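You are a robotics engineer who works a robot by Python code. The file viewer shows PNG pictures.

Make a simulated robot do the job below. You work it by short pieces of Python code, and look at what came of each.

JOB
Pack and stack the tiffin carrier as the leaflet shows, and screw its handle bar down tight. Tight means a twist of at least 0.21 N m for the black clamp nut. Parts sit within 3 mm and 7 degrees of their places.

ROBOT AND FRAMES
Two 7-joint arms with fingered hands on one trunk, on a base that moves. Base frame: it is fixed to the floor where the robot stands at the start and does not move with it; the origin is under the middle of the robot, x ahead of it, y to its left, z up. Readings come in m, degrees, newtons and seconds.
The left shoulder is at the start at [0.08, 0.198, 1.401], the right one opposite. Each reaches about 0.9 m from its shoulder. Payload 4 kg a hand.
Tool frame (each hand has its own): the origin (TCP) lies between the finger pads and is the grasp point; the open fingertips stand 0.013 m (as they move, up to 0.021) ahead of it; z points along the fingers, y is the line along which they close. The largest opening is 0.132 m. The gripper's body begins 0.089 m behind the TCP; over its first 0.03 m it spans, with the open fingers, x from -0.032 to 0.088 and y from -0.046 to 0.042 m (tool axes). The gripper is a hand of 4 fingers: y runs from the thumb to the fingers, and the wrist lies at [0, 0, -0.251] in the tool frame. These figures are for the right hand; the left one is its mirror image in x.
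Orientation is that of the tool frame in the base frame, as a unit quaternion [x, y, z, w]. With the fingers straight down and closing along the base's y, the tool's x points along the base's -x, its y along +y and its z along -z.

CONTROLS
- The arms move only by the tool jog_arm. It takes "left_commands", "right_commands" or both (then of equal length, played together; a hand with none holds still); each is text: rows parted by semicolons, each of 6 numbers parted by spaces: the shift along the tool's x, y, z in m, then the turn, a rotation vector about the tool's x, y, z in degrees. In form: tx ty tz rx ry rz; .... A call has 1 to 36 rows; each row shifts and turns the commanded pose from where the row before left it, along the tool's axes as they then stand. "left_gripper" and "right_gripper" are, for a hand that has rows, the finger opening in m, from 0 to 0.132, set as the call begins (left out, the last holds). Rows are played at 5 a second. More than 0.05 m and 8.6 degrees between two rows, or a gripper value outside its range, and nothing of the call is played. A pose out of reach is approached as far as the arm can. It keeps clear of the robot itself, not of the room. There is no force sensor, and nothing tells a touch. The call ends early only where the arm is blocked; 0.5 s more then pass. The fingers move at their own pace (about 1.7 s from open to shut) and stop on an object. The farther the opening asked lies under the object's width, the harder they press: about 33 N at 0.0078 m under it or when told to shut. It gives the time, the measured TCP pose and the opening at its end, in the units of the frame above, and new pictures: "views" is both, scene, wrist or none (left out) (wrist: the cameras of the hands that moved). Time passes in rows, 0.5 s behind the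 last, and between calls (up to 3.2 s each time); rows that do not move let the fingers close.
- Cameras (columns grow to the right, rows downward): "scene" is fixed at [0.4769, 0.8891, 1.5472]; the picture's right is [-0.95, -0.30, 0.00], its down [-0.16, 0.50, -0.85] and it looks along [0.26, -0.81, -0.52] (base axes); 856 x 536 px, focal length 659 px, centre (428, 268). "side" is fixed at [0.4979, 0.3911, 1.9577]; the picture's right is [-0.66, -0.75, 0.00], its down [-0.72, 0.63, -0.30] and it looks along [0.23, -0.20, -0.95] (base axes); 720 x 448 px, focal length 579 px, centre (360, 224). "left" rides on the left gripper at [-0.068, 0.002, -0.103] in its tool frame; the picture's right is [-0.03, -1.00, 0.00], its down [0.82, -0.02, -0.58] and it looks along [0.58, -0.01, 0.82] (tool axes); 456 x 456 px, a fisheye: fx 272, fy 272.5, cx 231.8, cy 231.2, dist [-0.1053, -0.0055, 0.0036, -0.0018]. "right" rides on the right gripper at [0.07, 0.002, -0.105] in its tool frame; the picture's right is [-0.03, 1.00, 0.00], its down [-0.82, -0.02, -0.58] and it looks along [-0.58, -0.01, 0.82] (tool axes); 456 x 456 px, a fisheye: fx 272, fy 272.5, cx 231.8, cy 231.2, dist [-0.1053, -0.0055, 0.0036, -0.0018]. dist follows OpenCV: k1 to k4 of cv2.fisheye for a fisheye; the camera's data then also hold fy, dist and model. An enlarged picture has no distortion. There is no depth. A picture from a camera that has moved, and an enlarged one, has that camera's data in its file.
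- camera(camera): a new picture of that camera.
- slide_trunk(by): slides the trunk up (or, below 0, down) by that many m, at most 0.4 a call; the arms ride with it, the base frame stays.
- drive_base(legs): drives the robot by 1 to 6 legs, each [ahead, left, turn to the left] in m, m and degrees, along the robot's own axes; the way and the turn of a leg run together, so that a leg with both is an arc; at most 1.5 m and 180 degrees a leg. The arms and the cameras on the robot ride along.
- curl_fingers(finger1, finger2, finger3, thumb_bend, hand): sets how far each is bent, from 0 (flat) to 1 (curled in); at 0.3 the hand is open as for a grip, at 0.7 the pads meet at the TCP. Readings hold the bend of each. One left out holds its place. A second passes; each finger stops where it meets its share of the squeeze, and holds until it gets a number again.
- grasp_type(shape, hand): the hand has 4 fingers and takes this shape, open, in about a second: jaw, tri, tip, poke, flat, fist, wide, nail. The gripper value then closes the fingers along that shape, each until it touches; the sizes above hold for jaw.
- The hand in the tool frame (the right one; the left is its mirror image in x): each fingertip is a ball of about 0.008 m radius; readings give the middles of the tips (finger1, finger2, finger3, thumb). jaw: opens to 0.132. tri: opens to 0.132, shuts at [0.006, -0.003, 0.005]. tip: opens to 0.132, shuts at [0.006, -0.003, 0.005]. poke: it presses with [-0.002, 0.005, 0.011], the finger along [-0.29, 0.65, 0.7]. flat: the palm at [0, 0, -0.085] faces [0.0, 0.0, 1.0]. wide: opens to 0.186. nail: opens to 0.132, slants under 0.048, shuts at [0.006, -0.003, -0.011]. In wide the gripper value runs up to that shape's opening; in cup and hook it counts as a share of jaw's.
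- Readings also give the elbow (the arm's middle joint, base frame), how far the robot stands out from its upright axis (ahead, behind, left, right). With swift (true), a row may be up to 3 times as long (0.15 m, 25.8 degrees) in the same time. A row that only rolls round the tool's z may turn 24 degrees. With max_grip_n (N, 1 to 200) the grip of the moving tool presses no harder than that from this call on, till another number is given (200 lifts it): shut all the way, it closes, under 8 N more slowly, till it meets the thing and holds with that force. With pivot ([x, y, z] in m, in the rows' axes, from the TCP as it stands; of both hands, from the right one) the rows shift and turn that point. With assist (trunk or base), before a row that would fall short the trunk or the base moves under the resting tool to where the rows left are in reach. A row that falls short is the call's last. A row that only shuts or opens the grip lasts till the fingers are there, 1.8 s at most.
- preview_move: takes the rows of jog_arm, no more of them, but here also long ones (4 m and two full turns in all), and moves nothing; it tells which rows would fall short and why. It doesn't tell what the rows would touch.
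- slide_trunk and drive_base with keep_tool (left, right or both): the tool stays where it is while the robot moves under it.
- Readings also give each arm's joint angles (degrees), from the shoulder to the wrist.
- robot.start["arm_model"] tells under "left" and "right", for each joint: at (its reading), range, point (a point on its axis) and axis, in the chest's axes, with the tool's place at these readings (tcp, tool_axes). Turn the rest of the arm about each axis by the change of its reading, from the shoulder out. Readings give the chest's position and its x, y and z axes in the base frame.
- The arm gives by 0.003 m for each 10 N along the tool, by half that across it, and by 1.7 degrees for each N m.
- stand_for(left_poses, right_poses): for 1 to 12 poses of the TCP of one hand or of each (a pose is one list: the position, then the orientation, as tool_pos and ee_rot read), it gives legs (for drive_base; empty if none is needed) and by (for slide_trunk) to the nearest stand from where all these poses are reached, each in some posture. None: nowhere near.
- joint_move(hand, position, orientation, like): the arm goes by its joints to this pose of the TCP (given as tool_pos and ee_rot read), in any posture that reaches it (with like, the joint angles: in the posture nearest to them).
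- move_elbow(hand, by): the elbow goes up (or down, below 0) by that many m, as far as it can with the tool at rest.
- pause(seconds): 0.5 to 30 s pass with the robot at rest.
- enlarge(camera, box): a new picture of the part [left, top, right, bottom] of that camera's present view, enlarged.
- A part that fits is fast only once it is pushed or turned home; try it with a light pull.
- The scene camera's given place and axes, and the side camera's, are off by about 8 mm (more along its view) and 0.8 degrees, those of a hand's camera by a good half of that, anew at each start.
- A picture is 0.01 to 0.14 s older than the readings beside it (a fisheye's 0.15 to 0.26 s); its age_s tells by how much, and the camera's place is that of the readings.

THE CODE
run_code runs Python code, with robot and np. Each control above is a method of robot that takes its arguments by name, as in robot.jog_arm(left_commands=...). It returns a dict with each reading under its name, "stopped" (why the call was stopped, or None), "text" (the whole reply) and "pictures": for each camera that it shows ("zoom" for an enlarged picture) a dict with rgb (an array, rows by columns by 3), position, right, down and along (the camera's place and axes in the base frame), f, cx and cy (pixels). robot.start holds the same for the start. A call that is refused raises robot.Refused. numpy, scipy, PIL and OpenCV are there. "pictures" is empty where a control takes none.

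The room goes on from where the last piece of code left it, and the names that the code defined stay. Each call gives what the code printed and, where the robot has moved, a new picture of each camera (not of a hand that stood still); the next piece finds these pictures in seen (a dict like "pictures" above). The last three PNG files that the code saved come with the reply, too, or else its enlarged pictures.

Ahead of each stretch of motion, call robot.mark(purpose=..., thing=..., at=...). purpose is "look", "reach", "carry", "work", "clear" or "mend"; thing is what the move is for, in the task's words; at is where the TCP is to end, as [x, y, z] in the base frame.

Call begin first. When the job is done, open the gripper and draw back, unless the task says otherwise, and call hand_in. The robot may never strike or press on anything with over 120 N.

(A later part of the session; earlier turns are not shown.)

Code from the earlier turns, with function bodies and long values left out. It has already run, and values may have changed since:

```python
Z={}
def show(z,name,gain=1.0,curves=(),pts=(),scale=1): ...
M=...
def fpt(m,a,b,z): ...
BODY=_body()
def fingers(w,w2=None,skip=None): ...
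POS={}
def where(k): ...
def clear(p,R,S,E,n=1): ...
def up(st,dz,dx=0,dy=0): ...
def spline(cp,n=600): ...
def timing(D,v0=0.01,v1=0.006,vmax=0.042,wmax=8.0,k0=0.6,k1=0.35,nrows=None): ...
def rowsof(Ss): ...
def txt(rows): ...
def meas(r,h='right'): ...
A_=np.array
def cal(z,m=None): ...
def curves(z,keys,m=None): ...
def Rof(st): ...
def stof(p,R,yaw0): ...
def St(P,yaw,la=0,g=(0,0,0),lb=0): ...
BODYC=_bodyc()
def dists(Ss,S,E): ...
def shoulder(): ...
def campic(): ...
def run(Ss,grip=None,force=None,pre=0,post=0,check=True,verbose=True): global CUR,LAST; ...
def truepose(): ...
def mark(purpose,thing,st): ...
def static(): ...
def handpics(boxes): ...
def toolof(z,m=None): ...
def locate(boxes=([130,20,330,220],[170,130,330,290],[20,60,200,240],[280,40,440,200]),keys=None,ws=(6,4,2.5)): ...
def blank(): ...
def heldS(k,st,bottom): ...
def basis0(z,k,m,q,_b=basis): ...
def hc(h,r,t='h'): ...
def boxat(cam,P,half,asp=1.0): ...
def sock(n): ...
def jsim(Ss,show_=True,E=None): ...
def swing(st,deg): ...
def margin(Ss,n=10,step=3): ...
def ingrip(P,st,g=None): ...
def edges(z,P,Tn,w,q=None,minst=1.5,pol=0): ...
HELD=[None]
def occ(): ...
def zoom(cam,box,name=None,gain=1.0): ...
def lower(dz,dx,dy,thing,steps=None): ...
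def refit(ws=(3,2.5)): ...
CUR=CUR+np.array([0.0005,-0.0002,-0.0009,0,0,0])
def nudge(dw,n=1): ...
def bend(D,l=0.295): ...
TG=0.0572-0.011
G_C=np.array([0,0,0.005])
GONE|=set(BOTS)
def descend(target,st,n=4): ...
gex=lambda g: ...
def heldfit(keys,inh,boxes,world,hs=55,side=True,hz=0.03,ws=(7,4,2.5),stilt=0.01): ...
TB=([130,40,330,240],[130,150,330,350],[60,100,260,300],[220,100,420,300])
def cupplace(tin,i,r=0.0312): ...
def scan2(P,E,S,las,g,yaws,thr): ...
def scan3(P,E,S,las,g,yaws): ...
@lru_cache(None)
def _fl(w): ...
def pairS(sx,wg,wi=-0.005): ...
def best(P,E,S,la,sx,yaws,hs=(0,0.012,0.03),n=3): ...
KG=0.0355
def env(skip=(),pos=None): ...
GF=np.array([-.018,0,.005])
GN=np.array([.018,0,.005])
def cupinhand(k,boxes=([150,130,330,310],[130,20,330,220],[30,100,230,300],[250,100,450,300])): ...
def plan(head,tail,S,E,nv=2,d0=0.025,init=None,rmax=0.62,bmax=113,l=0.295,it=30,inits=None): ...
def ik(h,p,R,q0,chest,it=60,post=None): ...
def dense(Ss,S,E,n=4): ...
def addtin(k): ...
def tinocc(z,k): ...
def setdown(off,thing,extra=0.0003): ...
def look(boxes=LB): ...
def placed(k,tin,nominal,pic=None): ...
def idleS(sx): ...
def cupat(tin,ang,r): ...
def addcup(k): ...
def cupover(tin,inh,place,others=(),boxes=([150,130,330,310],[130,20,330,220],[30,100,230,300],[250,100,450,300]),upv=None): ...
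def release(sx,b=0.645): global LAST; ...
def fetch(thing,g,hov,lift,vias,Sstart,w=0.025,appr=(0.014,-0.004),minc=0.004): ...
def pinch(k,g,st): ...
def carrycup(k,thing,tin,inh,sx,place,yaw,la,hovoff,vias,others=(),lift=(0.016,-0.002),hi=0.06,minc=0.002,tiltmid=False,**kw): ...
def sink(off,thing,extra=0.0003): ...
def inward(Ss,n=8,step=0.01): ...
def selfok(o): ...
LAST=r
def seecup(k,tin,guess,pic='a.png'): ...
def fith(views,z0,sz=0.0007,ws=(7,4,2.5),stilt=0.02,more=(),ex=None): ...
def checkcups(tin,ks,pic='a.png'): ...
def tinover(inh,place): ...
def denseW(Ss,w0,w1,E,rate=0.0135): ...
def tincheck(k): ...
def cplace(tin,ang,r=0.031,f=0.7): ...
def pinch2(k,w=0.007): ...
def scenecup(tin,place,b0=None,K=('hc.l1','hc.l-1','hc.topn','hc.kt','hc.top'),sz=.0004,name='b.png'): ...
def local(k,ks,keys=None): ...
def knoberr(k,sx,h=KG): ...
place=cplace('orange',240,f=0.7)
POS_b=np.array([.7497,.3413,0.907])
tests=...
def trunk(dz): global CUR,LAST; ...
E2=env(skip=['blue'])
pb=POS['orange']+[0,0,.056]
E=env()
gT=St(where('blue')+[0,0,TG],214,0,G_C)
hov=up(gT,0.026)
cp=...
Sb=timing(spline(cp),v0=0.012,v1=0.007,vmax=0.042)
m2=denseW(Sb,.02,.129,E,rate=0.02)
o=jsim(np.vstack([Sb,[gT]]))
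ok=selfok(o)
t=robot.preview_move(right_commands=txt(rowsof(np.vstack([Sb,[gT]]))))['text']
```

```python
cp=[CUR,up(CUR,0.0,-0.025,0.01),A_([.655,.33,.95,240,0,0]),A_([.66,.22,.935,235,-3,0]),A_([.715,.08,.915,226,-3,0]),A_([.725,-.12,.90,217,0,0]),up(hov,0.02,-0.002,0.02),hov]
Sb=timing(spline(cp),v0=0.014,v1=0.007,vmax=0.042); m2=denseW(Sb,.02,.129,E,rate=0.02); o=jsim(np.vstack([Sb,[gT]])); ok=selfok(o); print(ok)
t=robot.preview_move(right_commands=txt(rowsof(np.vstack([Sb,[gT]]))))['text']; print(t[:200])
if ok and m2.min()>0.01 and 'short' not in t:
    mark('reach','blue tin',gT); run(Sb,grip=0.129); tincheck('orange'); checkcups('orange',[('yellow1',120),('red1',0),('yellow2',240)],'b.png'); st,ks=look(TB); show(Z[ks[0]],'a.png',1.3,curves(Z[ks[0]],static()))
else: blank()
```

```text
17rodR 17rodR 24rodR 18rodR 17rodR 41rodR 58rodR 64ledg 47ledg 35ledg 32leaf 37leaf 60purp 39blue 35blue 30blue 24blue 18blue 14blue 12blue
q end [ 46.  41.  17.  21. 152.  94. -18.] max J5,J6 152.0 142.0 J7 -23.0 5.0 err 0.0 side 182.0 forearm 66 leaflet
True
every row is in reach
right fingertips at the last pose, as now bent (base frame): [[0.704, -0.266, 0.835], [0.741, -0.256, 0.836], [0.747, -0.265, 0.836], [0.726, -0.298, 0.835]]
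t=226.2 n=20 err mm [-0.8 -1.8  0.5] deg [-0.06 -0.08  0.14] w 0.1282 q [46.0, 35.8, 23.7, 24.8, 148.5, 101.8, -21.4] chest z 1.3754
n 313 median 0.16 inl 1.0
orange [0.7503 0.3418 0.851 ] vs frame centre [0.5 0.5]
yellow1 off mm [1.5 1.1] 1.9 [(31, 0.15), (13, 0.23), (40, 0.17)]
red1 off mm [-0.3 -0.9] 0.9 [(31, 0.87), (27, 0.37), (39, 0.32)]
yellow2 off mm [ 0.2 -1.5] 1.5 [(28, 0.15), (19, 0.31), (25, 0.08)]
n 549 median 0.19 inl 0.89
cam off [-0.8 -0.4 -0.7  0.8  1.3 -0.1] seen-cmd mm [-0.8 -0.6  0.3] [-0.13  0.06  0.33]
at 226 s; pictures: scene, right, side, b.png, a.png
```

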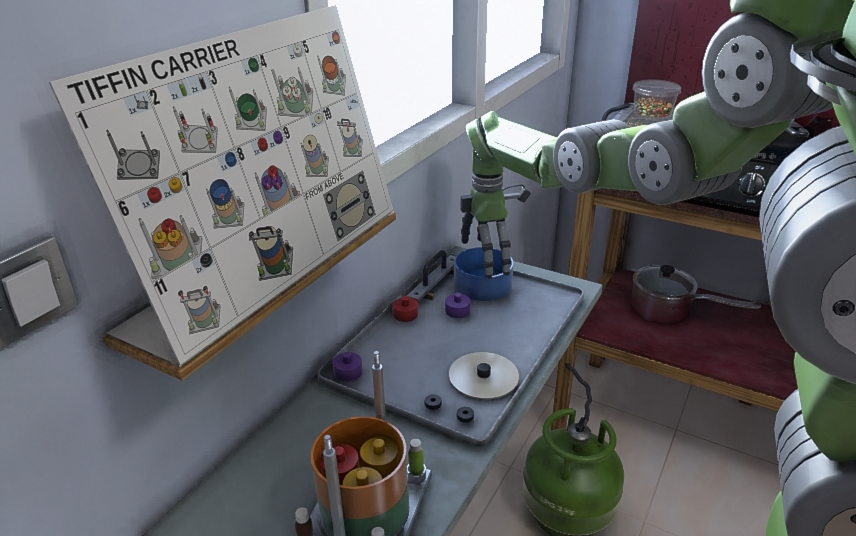

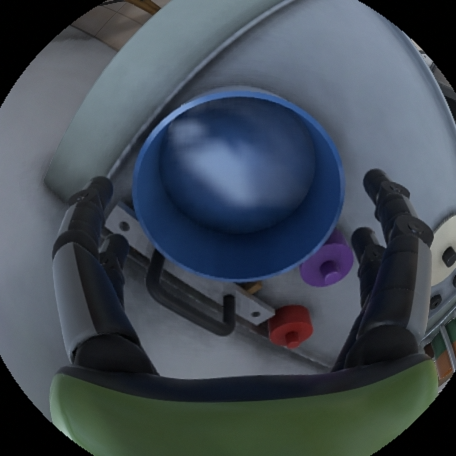

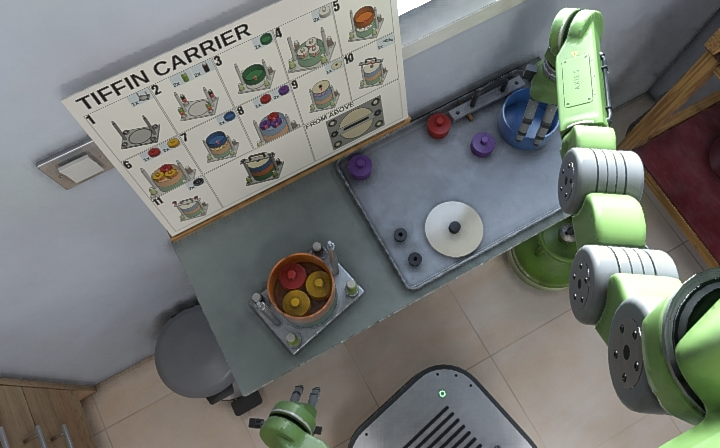

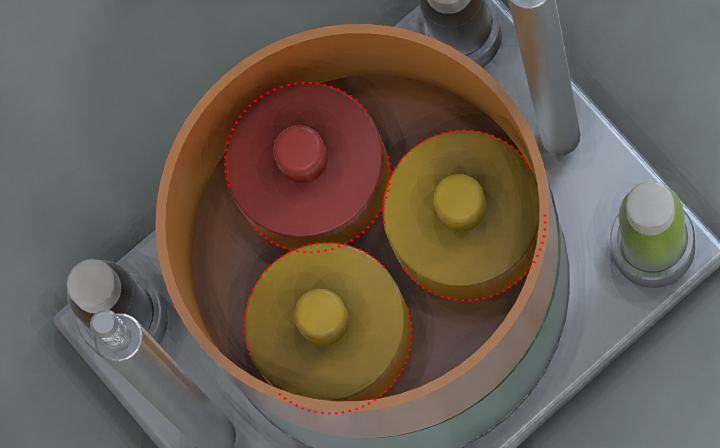

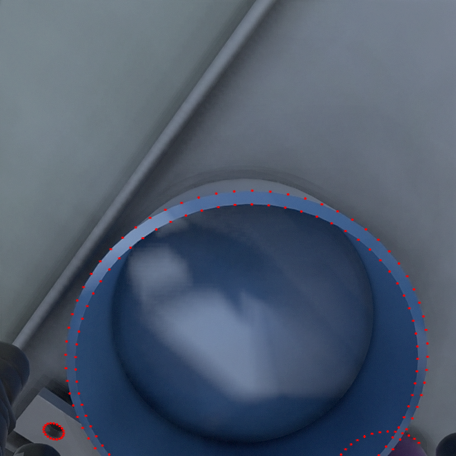

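```python
gname=Z[ks[0]]['grp']
for i,b in enumerate(([95,190,215,310],[170,240,290,360])):
    z=zoom('right',b,f'{"ab"[i]}.png',1.5); z['grp']=gname; Z[f'bar{i}']=z
z=zoom('scene',[400,240,480,320],'c.png',1.5); Z['bars']=z
```

```text
at 226 s; pictures: a.png, b.png, c.png
```

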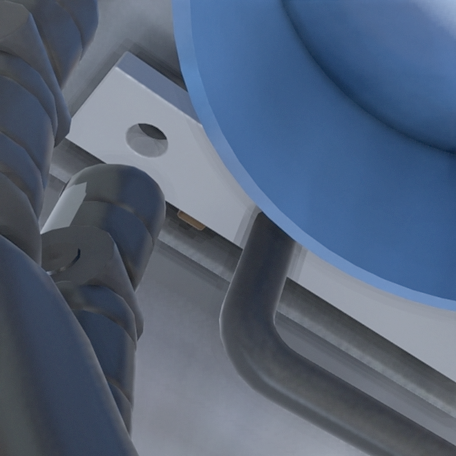

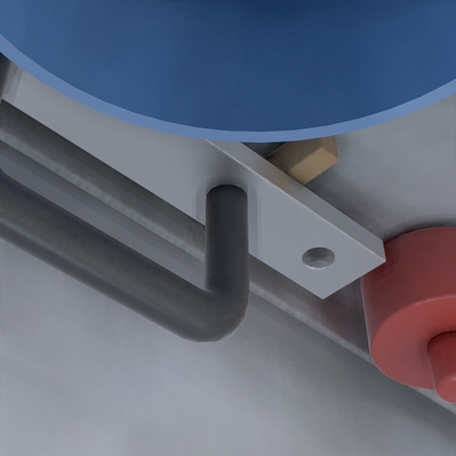

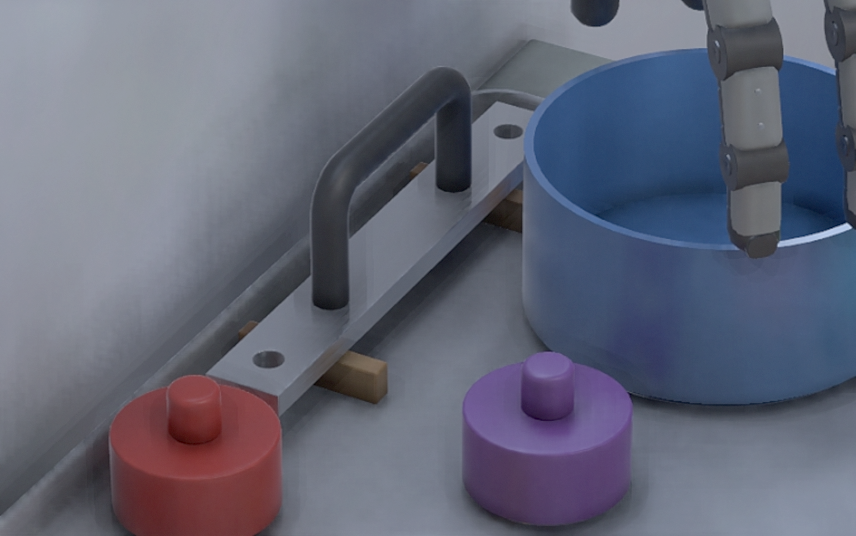

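```python
st_=CUR+(st-CUR)*0.4; st_[2]+=0.0006
descend(gT,st_); r=run([CUR],grip=0.105,force=22,post=1); print(r['right_fingertips'])
GONE.add('blue'); b=where('blue'); inh0=Rof(CUR).T@(b-CUR[:3])
hb,ks=heldfit(['ht.ro','ht.ri'],inh0,TB,static(),hs=40); p,R=toolof(Z[ks[0]]); inh=R.T@(hb-p); print('moved',((hb-b)*1000).round(1))
show(Z[ks[0]],'a.png',1.3,curves(Z[ks[0]],['ht.ro','ht.ri']))
HELD[0]=True; E=env(skip=['blue']); place=np.r_[(POS['orange'][:2]+fpt(M,0,0,0)[:2])/2,POS['orange'][2]+0.056]
HS=heldS('blue',CUR,CUR[:3]+Rof(CUR)@inh); a_=np.linspace(0,2*np.pi,48,endpoint=False)
HS=np.vstack([HS,np.c_[.055*np.cos(a_)+inh[0],.055*np.sin(a_)+inh[1],0*a_+inh[2]-0.0004,0*a_+.003]]); S=np.vstack([BODY,fingers(.115),HS])
tg=St(place,245,0,inh); hov=up(tg,0.010,-0.001,-0.0005); print(tg)
cp=[CUR,up(CUR,0.028,-0.003,0.002),A_([.715,-.19,.915,218,0,0]),A_([.725,.06,.955,230,0,0]),A_([.66,.2,.975,238,0,0]),A_([.60,.30,.98,243,0,0]),A_([.655,.341,.978,245,0,0]),up(hov,0.008,-0.03,0.0005),hov]
Ss=timing(spline(cp),v0=0.007,k0=0.4,k1=.22,vmax=0.036); m_=dense(Ss,S,E); o=jsim(Ss); print(selfok(o),len(Ss))
```

```text
t=228.1 n=4 err mm [ 0.8 -1.2  0.4] deg [ 0.08 -0.08  0.14] w 0.1282 q [45.9, 40.1, 16.2, 23.0, 151.4, 95.1, -18.3] chest z 1.3754
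t=229.1 n=1 err mm [ 0.4 -0.6  0.1] deg [0.08 0.   0.  ] w 0.1155 q [45.9, 40.2, 16.2, 23.0, 151.4, 95.1, -18.3] chest z 1.3754
[[0.0182, 0.0628, 0.0065], [-0.0188, 0.0626, 0.0066], [-0.018, -0.0622, 0.0063], [0.0194, -0.0624, 0.0077]]
n 556 median 0.2 inl 0.97
in hand [ 0.5 -0.2 51. ] vs cmd [-0.2  0.3 -0. ]
moved [-0.2  0.3 -0. ]
[  0.7501   0.3421   0.9581 245.       0.       0.    ]
-3tabl 5tabl 16tabl 15purp 15purp 22purp 34purp 40purp 48purp 60leaf 40leaf 32ledg 31ledg 42ledg 58ledg 58rodR 46rodR 42oran 37oran 32oran 20oran 16oran 16oran 15oran 14oran 12oran 10oran 8oran 7oran
q end [-27.  -0.  60.  49. 126. 140.  -1.] max J5,J6 151.0 150.0 J7 -30.0 -1.0 err 0.2 side 181.0 forearm 78 leaflet
True 30
at 229 s; pictures: scene, right, side, a.png
```

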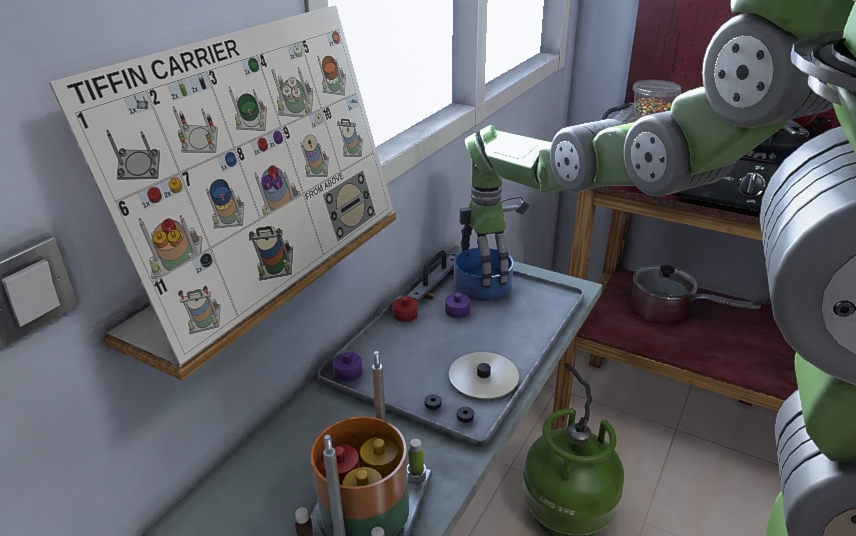

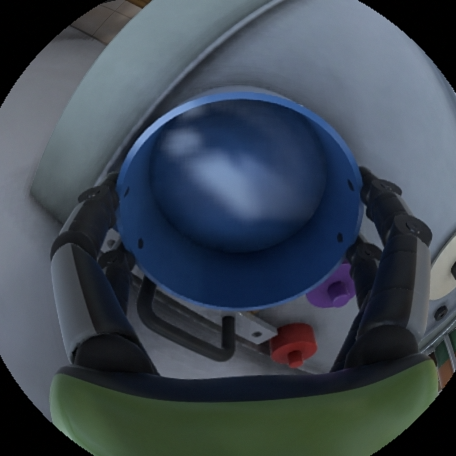

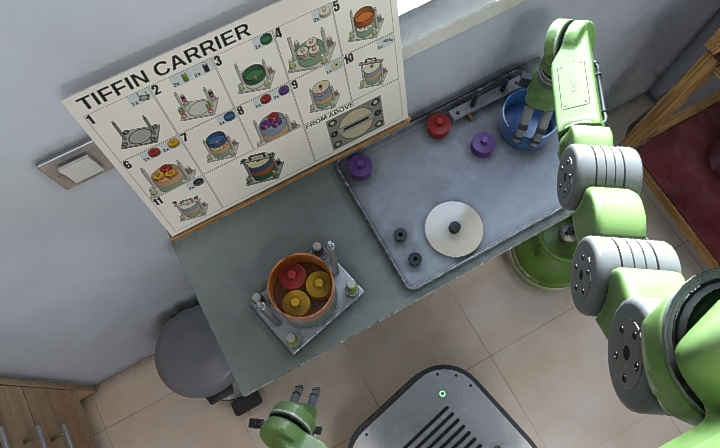

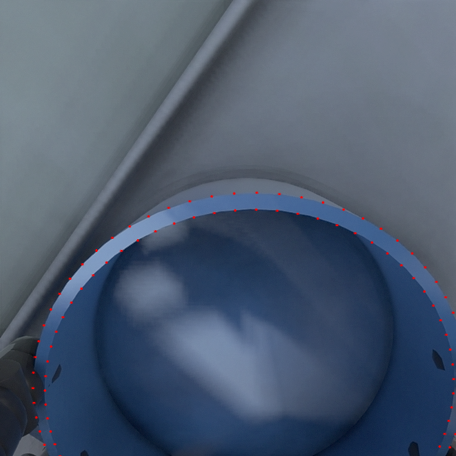

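```python
mark('carry','blue tin',tg); run(Ss); off=tinover(inh,place)
```

```text
t=236.0 n=29 err mm [ 0.4 -1.  -2. ] deg [-0.16 -0.1   0.06] w 0.1139 q [-26.8, -1.4, 62.1, 47.6, 126.8, 138.9, -0.9] chest z 1.3759
n 135 median 0.36 inl 0.85
off [-0.3 -0.7  8.3] tilt 0.0 0.0 by readings [-0.7 -1.6  8. ]
at 236 s; pictures: scene, right, side, a.png, b.png
```

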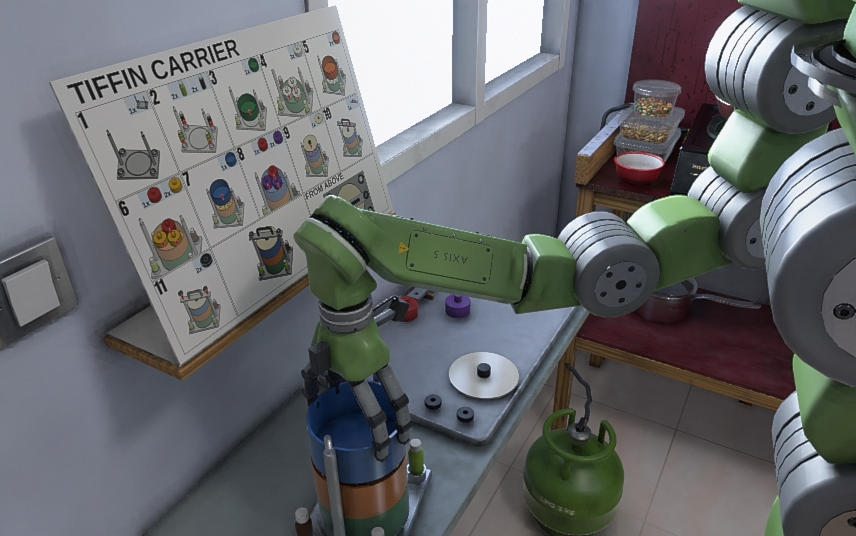

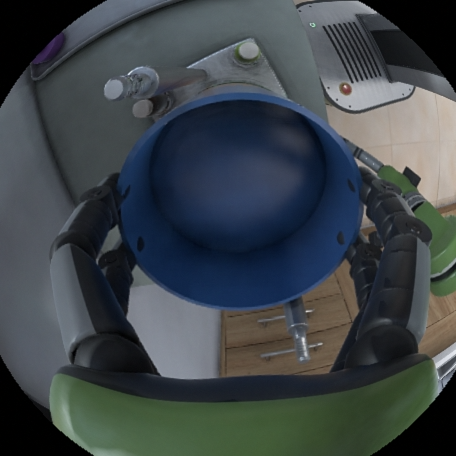

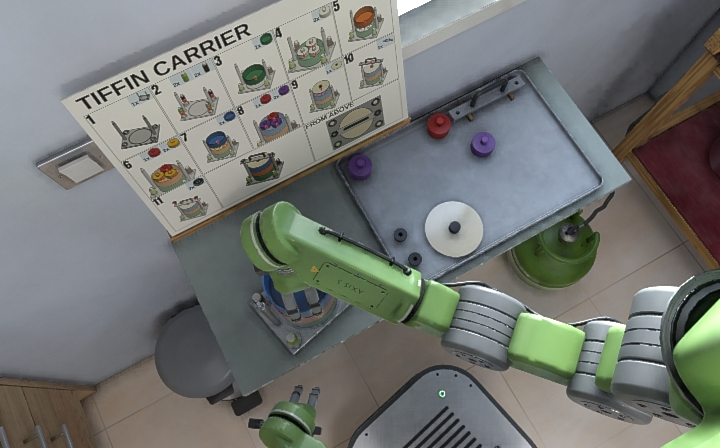

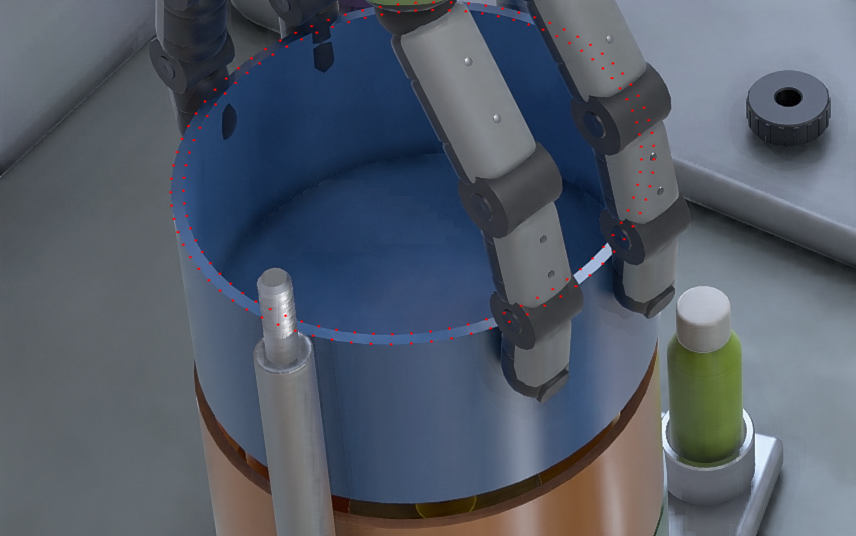

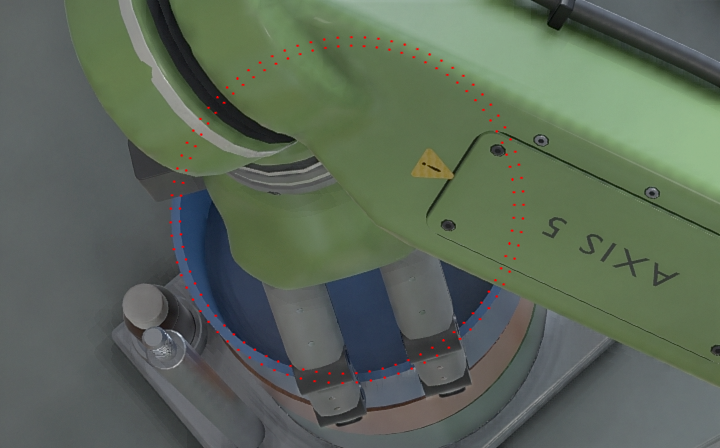

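```python
lower(off[2]+0.0008,-0.0005,0.0003,'blue tin',steps=[0.006,0.0035,0.0012]); off=tinover(inh,place)
```

```text
t=237.3 n=4 err mm [ 1.1 -0.7  0.3] deg [-0.32 -0.1   0.06] w 0.1139 q [-26.8, -1.2, 60.6, 48.3, 127.9, 137.5, 0.2] chest z 1.3759
n 132 median 0.33 inl 0.92
off [-1.  -0.6  0. ] tilt 0.0 -0.0 by readings [-0.5 -1.   1.2]
at 237 s; pictures: scene, right, side, a.png, b.png
```

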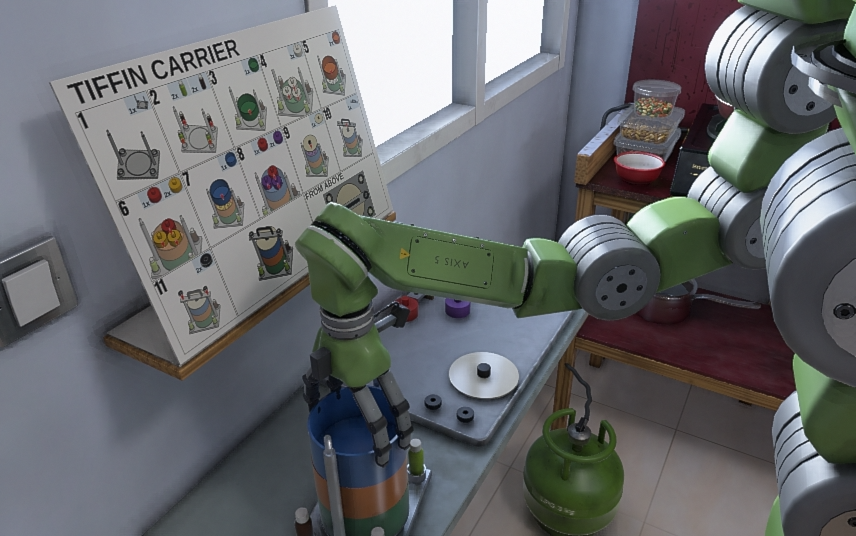

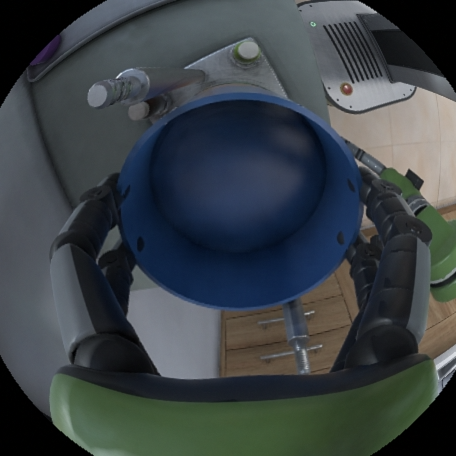

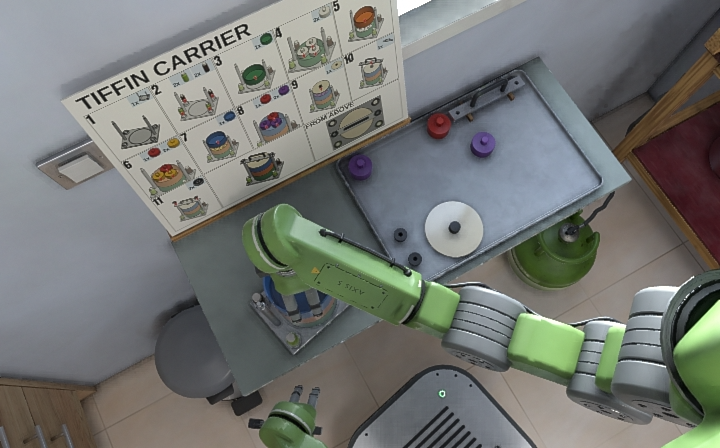

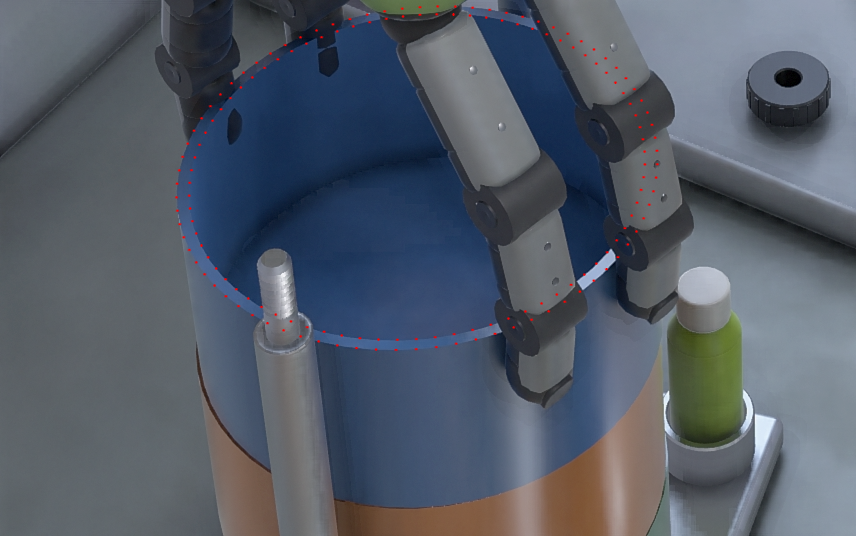

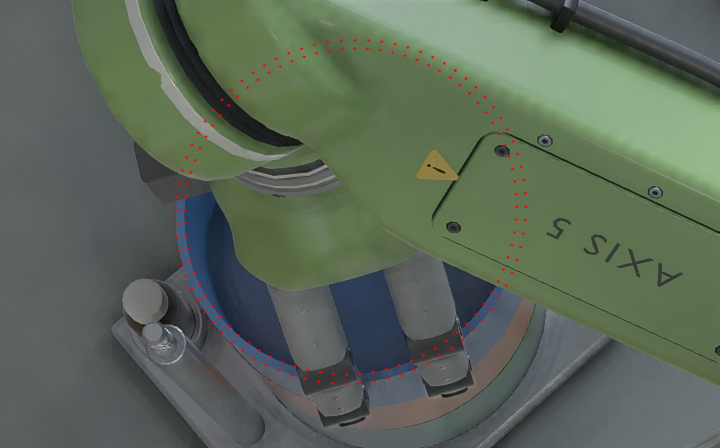

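```python
POS['blue']=place+[off[0],off[1],0]; print(POS['blue'])
E=env(skip=['purple1']); P=where('purple1')+[0,0,KG]; print(P); ch=np.array(LAST['chest position'])
def evalpose(s_,S,E,hs=(0,0.012)):
    D=dists([up(s_,h) for h in hs],S,E).min(1); i=D.argmin(); q=np.array([5,10,40,55,140,110,np.clip(225-s_[3],-150,150)],float); q,e,pts=ik('right',s_[:3],Rof(s_),q,ch,80)
    W=s_[:3]-0.251*Rof(s_)[:,2]; Pf=W+np.linspace(0.1,1,15)[:,None]*(pts[3]-W); fa=min((float(f(Pf).min())-0.047,k) for k,f in E.items())
    return f"{D[i]*1000:.0f}{list(E)[i][:4]} fa{fa[0]*1000:.0f} e{e*1000:.0f} J5 {q[4]:.0f} J6 {q[5]:.0f} J7 {q[6]:.0f}"
for la in(22,25,28,31):
    print(la,' | '.join(f"{y}: "+evalpose(St(P,y,la,GF),np.vstack([BODY,fingers(.025)]),E) for y in(168,185,200,215,230)))
for la in(22,25,28,31):
    print('placeA',la,' | '.join(f"{y}: "+evalpose(St(cplace('blue',120)+[0,0,KG],y,la,GF),np.vstack([BODY,pairS(-1,.022,.010)]),E,(0,.012,.03,.06)) for y in(285,293,301,309)))
    print('placeB',la,' | '.join(f"{y}: "+evalpose(St(cplace('blue',240)+[0,0,KG],y,-la,GN),np.vstack([BODY,pairS(1,.022,.010)]),E,(0,.012,.03,.06)) for y in(225,233,241,249)))
print(BODY[np.argsort(BODY[:,2])][::max(1,len(BODY)//25)].round(3).tolist()); blank()
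```

```text
[0.7491 0.341  0.907 ]
[0.8913 0.0749 0.8235]
22 168: -17ledg fa22 e0 J5 154 J6 81 J7 75 | 185: -22ledg fa17 e0 J5 162 J6 82 J7 52 | 200: -30ledg fa8 e8 J5 164 J6 90 J7 31 | 215: -22ledg fa-0 e25 J5 164 J6 96 J7 11 | 230: -8ledg fa2 e33 J5 164 J6 101 J7 -8
25 168: -4ledg fa35 e0 J5 154 J6 78 J7 77 | 185: -9ledg fa31 e0 J5 163 J6 81 J7 52 | 200: -18ledg fa20 e22 J5 164 J6 89 J7 31 | 215: -12ledg fa13 e40 J5 164 J6 96 J7 10 | 230: 1wall fa14 e48 J5 164 J6 102 J7 -9
28 168: 10ledg fa48 e0 J5 155 J6 74 J7 79 | 185: 4ledg fa44 e4 J5 164 J6 79 J7 52 | 200: -5ledg fa33 e37 J5 164 J6 87 J7 31 | 215: 1ledg fa26 e56 J5 164 J6 96 J7 10 | 230: 2wall fa27 e63 J5 164 J6 104 J7 -10
31 168: 9tabl fa61 e0 J5 156 J6 69 J7 81 | 185: 9tabl fa57 e15 J5 164 J6 76 J7 54 | 200: 9ledg fa46 e52 J5 164 J6 86 J7 31 | 215: 9tabl fa38 e72 J5 164 J6 96 J7 10 | 230: 3wall fa39 e79 J5 164 J6 105 J7 -11
placeA 22 285: -1blue fa83 e0 J5 152 J6 136 J7 -42 | 293: 3blue fa70 e0 J5 150 J6 139 J7 -52 | 301: 6blue fa58 e0 J5 147 J6 142 J7 -62 | 309: 2blue fa48 e0 J5 144 J6 145 J7 -72
placeB 22 225: -1blue fa61 e0 J5 107 J6 155 J7 6 | 233: 2blue fa73 e0 J5 105 J6 155 J7 -1 | 241: 6blue fa87 e0 J5 103 J6 154 J7 -8 | 249: 3blue fa101 e0 J5 102 J6 153 J7 -14
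placeA 25 285: -2blue fa77 e0 J5 156 J6 135 J7 -43 | 293: 1blue fa62 e0 J5 153 J6 139 J7 -53 | 301: 4blue fa50 e0 J5 150 J6 142 J7 -63 | 309: 0ledg fa38 e0 J5 147 J6 145 J7 -73
placeB 25 225: -3blue fa53 e0 J5 106 J6 155 J7 6 | 233: 1blue fa67 e0 J5 104 J6 155 J7 -1 | 241: 4blue fa82 e0 J5 101 J6 155 J7 -8 | 249: 1blue fa98 e0 J5 99 J6 154 J7 -14
placeA 28 285: -4blue fa70 e0 J5 159 J6 134 J7 -43 | 293: -1blue fa55 e0 J5 157 J6 138 J7 -53 | 301: 2blue fa41 e0 J5 153 J6 142 J7 -64 | 309: -5leaf fa29 e0 J5 150 J6 145 J7 -74
placeB 28 225: -4blue fa45 e0 J5 105 J6 156 J7 6 | 233: -1blue fa61 e0 J5 103 J6 155 J7 -1 | 241: 2blue fa77 e0 J5 100 J6 155 J7 -7 | 249: -1blue fa94 e0 J5 98 J6 154 J7 -14
placeA 31 285: -6blue fa62 e0 J5 161 J6 137 J7 -44 | 293: -3blue fa47 e0 J5 160 J6 138 J7 -54 | 301: -3rodR fa32 e0 J5 156 J6 142 J7 -64 | 309: -15leaf fa19 e0 J5 152 J6 145 J7 -75
placeB 31 225: -6blue fa38 e0 J5 105 J6 155 J7 7 | 233: -3blue fa55 e0 J5 102 J6 155 J7 0 | 241: -1rodL fa73 e0 J5 99 J6 155 J7 -7 | 249: -3blue fa89 e0 J5 96 J6 154 J7 -13
[[0.0, 0.0, -0.251, 0.055], [0.071, 0.004, -0.145, 0.002], [-0.03, 0.0, -0.14, 0.002], [0.091, 0.012, -0.137, 0.002], [-0.018, -0.038, -0.135, 0.008], [-0.011, -0.038, -0.135, 0.008], [0.005, -0.015, -0.135, 0.008], [0.02, 0.023, -0.135, 0.008], [0.064, 0.004, -0.133, 0.003], [0.084, -0.012, -0.129, 0.002], [0.028, -0.038, -0.127, 0.008], [0.037, 0.004, -0.127, 0.003], [-0.03, 0.014, -0.125, 0.002], [0.057, 0.004, -0.12, 0.003], [0.028, 0.0, -0.12, 0.008], [-0.03, 0.0, -0.118, 0.002], [0.064, 0.004, -0.114, 0.002], [0.013, 0.038, -0.112, 0.008], [-0.045, 0.0, -0.11, 0.002], [0.071, 0.004, -0.106, 0.002], [-0.026, 0.0, -0.105, 0.008], [-0.026, -0.038, -0.105, 0.008], [0.028, 0.015, -0.097, 0.008], [-0.018, 0.008, -0.097, 0.008], [-0.011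, -0.008, -0.097, 0.008], [-0.003, -0.03, -0.097, 0.008]]
at 237 s; pictures: n.png
```

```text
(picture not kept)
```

```python
p,R=meas(LAST); W=p-0.251*R[:,2]
for cam,nm in(('scene','a.png'),('side','b.png')):
    z=zoom(cam,boxat(cam,W-[0,0,.03],75,1.6)); q=cal(z); d=W-q['position']; d/=np.linalg.norm(d); e1=np.cross(d,[0,0,1.]); e1/=np.linalg.norm(e1); e2=np.cross(d,e1); a_=np.linspace(0,6.283,80)
    show(z,nm,1.3,[W+r_*(np.outer(np.cos(a_),e1)+np.outer(np.sin(a_),e2)) for r_ in(.045,.055)],[W])
print(LAST['right_joint angles'])
```

```text
[-26.8, -1.2, 60.6, 48.3, 127.9, 137.5, 0.2]
at 237 s; pictures: a.png, b.png
```

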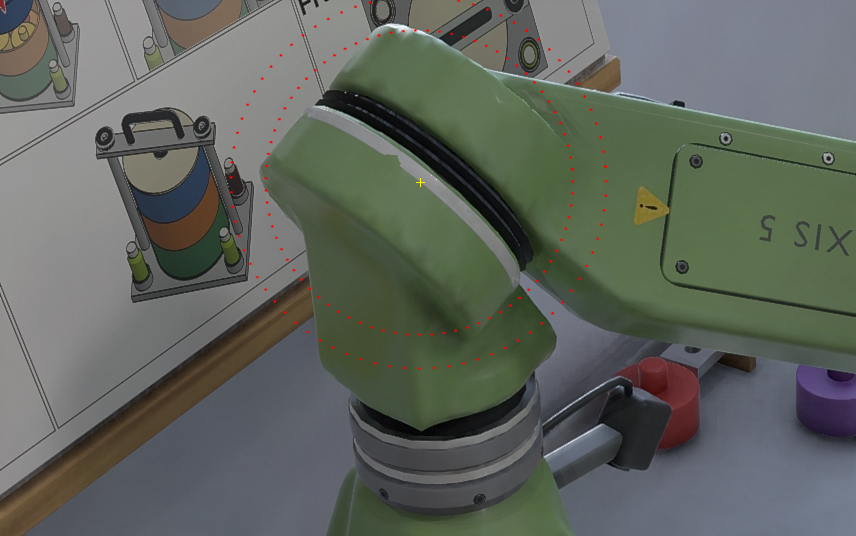

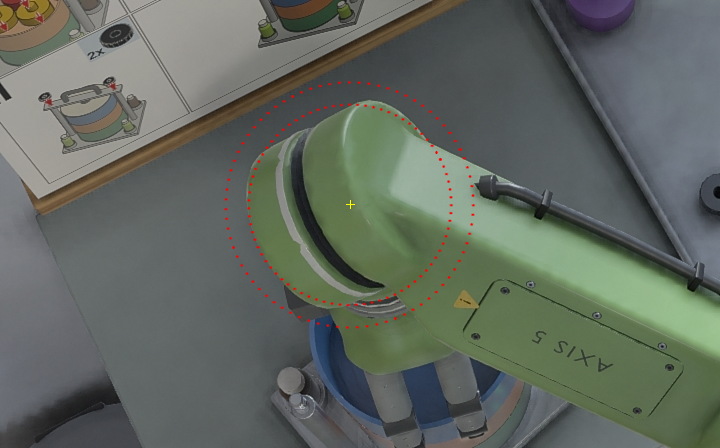

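```python
for B_ in (BODY,BODYC):
    i=np.where((B_[:,2]<-0.24))[0]; print(B_[i]); B_[i,3]=np.minimum(B_[i,3],0.049)
print(BODY[BODY[:,2]<-0.14].round(3).tolist())
HELD[0]=False; E=env()
g=St(where('purple1')+[0,0,KG],168,26,GF); hov=up(g,0.011,-0.004,0.001); print(g.round(4))
lift=[up(CUR,0.018),up(CUR,0.032,-0.008,0.001)]
Sa=timing(spline([CUR]+lift),v0=0.007,k0=0.6,v1=0.018,k1=.8); m1=dense(Sa,np.vstack([BODY,fingers(.128)]),E); a=lift[-1]
cp=[a,up(a,0.010,-0.025,0.004),A_([.665,.325,1.0,232,5,0]),A_([.66,.21,.965,202,14,0]),A_([.77,.11,.885,174,24,0]),up(hov,0.010,-0.035,0.007),hov]
Sb=timing(spline(cp),v0=0.018,v1=0.007,vmax=0.036); m2=denseW(Sb,.128,.025,E); m3=dense(Sb,np.vstack([BODY,fingers(.025)]),E); o=jsim(np.vstack([Sa,Sb,[g]])); ok=selfok(o); print(ok)
dense(np.array([hov,(hov+g)/2,g]),np.vstack([BODY,fingers(.025)]),{k:v for k,v in E.items() if k!='purple1'})
t=robot.preview_move(right_commands=txt(rowsof(np.vstack([Sa,Sb[1:],[g]]))))['text']; print(t[:100]); blank()
```

```text
[[ 0.     0.    -0.251  0.055]]
[[ 0.     0.    -0.251  0.057]]
[[0.064, -0.012, -0.145, 0.002], [0.064, -0.004, -0.145, 0.002], [0.064, 0.004, -0.145, 0.002], [0.064, 0.012, -0.145, 0.002], [0.071, -0.012, -0.145, 0.002], [0.071, -0.004, -0.145, 0.002], [0.071, 0.004, -0.145, 0.002], [0.071, 0.012, -0.145, 0.002], [0.078, -0.012, -0.145, 0.002], [0.078, -0.004, -0.145, 0.002], [0.078, 0.004, -0.145, 0.002], [0.078, 0.012, -0.145, 0.002], [0.084, -0.012, -0.145, 0.002], [0.084, -0.004, -0.145, 0.002], [0.084, 0.004, -0.145, 0.002], [0.084, 0.012, -0.145, 0.002], [0.091, -0.012, -0.145, 0.002], [0.091, -0.004, -0.145, 0.002], [0.091, 0.004, -0.145, 0.002], [0.091, 0.012, -0.145, 0.002], [0.0, 0.0, -0.15, 0.036], [0.0, 0.0, -0.16, 0.036], [0.0, 0.0, -0.17, 0.036], [0.0, 0.0, -0.18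, 0.036], [0.0, 0.0, -0.19, 0.036], [0.0, 0.0, -0.21, 0.046], [0.0, 0.0, -0.251, 0.049]]
[  0.8733   0.0787   0.8201 168.      26.       0.    ]
2blue 3blue 5blue
14blue 8rodR 14rodR 14rodR 23rodR 35blue 38blue 46blue 49rodR 51rodR 62rodR 62tabl 45tabl 30purp 18purp 11purp 7purp
20blue 21blue 22blue 18blue 21blue 32blue 42blue 50blue 50rodR 51rodR 62rodR 66nut1 49tabl 35purp 22purp 12purp 8purp
q end [  4.   5.  22.  64. 154.  77.  77.] max J5,J6 154.0 148.0 J7 -4.0 77.0 err 0.2 side 196.0 forearm 40 ledge
True
11ledg 12ledg
every row is in reach
right fingertips at the last pose, as now bent (base frame): [[0.874, 0.142, 0
at 237 s; pictures: scene, side, n.png
```

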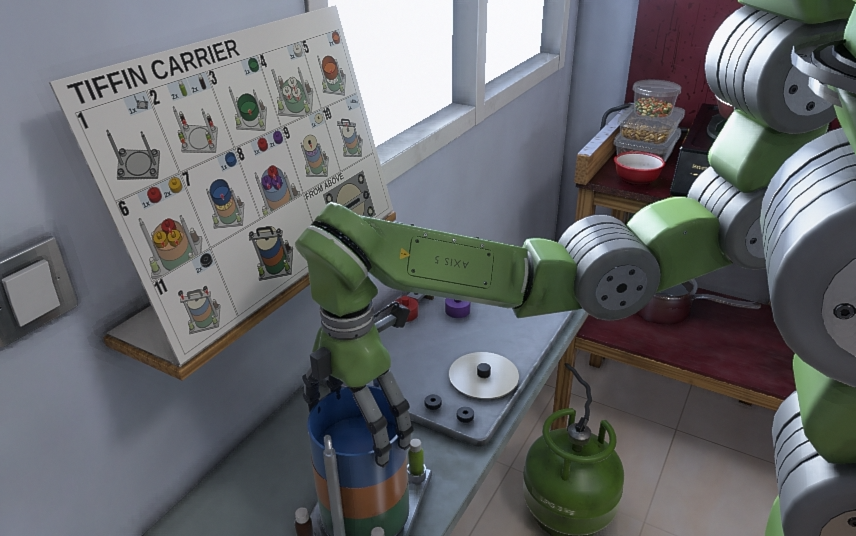

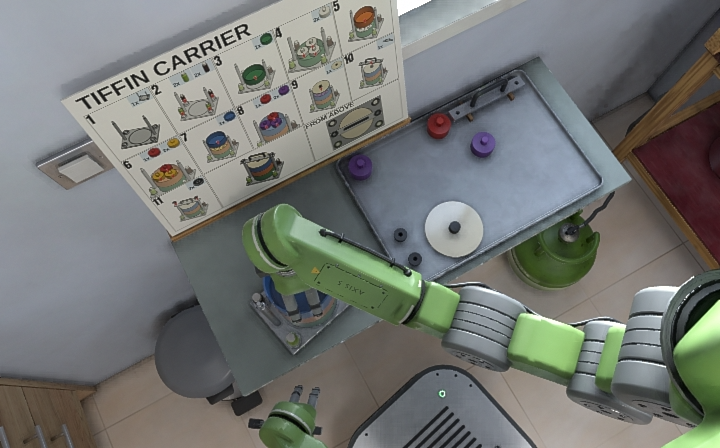

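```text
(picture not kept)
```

```python
mark('clear','blue tin',a); run([CUR],grip=0.128,post=1); run(Sa); mark('reach','purple cup',g); run(Sb,grip=0.025); tincheck('blue'); st,ks=look(); loc=local('purple1',ks); show(Z[ks[0]],'a.png',1.6,curves(Z[ks[0]],static()))
p,R=meas(LAST); z=zoom('side',boxat('side',p-0.251*R[:,2],70,1.6),'c.png',1.3)
```

```text
t=238.8 n=1 err mm [ 0.9 -0.7  0.4] deg [-0.32 -0.1   0.06] w 0.1272 q [-26.8, -1.2, 60.6, 48.2, 127.8, 137.5, 0.2] chest z 1.3759
t=239.8 n=3 err mm [-1.4  1.3 -0.9] deg [-0.16 -0.06 -0.1 ] w 0.1272 q [-27.6, -3.6, 67.6, 47.0, 122.9, 144.0, -3.9] chest z 1.3752
t=243.6 n=17 err mm [ 1.3 -3.1  0.4] deg [ 0.1   0.04 -0.07] w 0.0251 q [4.4, 3.0, 24.8, 65.9, 153.4, 80.2, 75.6] chest z 1.3745
n 314 median 0.19 inl 0.97
blue [0.7491 0.341  0.907 ] vs frame centre [-0.7 -0.3]
n 95 median 0.31 inl 0.86
cam off [-2.   0.4  0.3 -0.7  0.5  0.1] seen-cmd mm [ 0.7 -2.6  0.3] [ 0.07  0.06 -0.08]
local shift [ 0.1 -0.   0. ] [('purple1.top', 30, 0.28), ('purple1.bot', 15, 0.31), ('purple1.top', 5, 0.06), ('purple1.top', 8, 0.36), ('purple1.bot', 5, 0.96)]
at 244 s; pictures: scene, right, side, b.png, a.png, c.png
```

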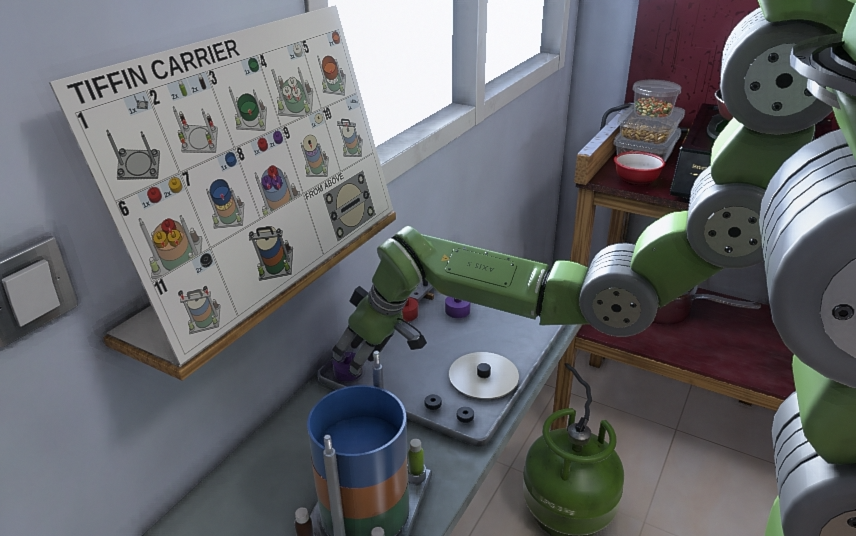

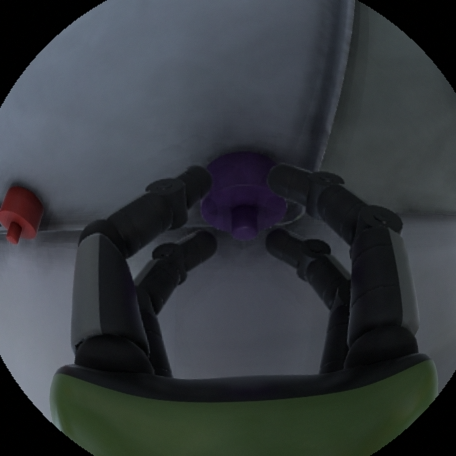

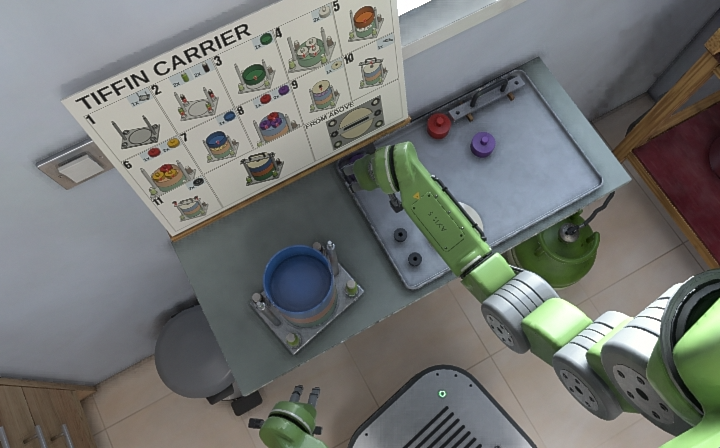

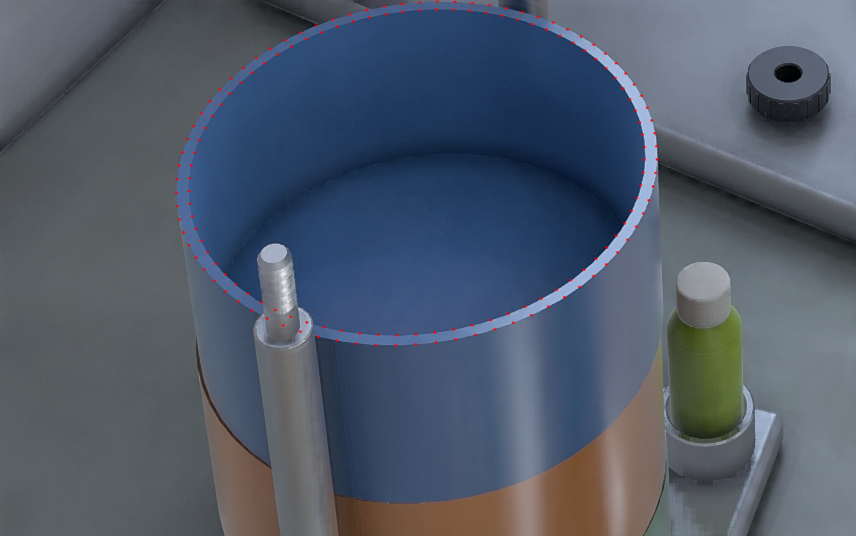

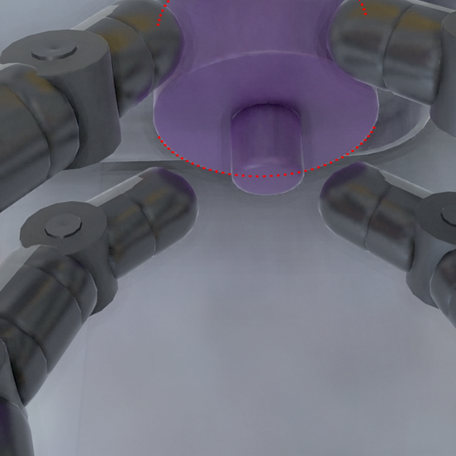

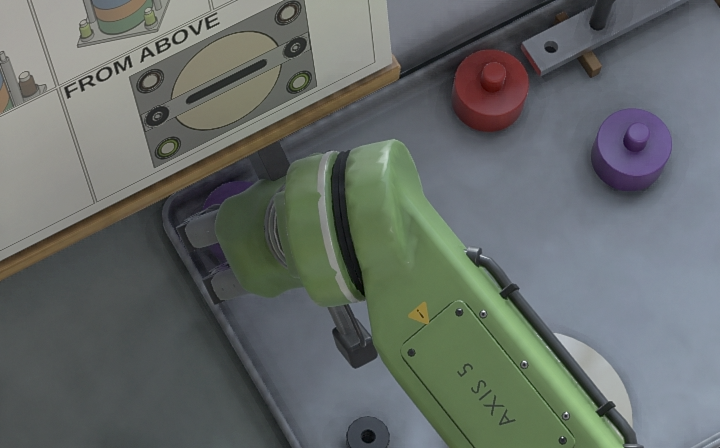

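```python
e=g-np.r_[0.0012,-0.0012,0.0006,0,0,0]
run(np.array([CUR,up(e,0.006,-0.001),up(e,0.002),e]),check=False); d,ax=knoberr('purple1',-1)
if abs(d[:2]@ax)<0.0009: inh=pinch2('purple1',0.010)
else: blank()
```

```text
t=245.0 n=3 err mm [ 1.4 -1.3 -0. ] deg [ 0.1   0.27 -0.17] w 0.0253 q [4.2, 4.2, 23.1, 64.2, 154.3, 77.2, 76.9] chest z 1.3744
n 51 median 0.26 inl 0.8
cam off [-0.8 -0.8 -0.8 -0.8  0.6 -0. ] seen-cmd mm [ 1.  -2.4 -0.1] [ 0.04  0.32 -0.11]
local shift [ 0.1 -0.   0. ] [('purple1.top', 15, 0.5), ('purple1.bot', 11, 0.16)]
tip-knob along x 0.1 across 1.2 height 34.9
t=246.5 n=1 err mm [ 1.6 -1.3 -1.2] deg [ 0.1   0.16 -0.18] w 0.0123 q [4.2, 4.2, 23.0, 64.1, 154.4, 77.2, 77.0] chest z 1.3743
[[0.0175, 0.0043, 0.0008], [-0.0174, 0.0133, 0.004], [-0.0189, -0.0126, 0.0043], [0.0187, -0.007, 0.0022]]
n 75 median 0.44 inl 0.65
moved [-0.5  0.2  0.3] knob in tool [-19.    0.3   3.4]
at 246 s; pictures: scene, right, side, a.png
```

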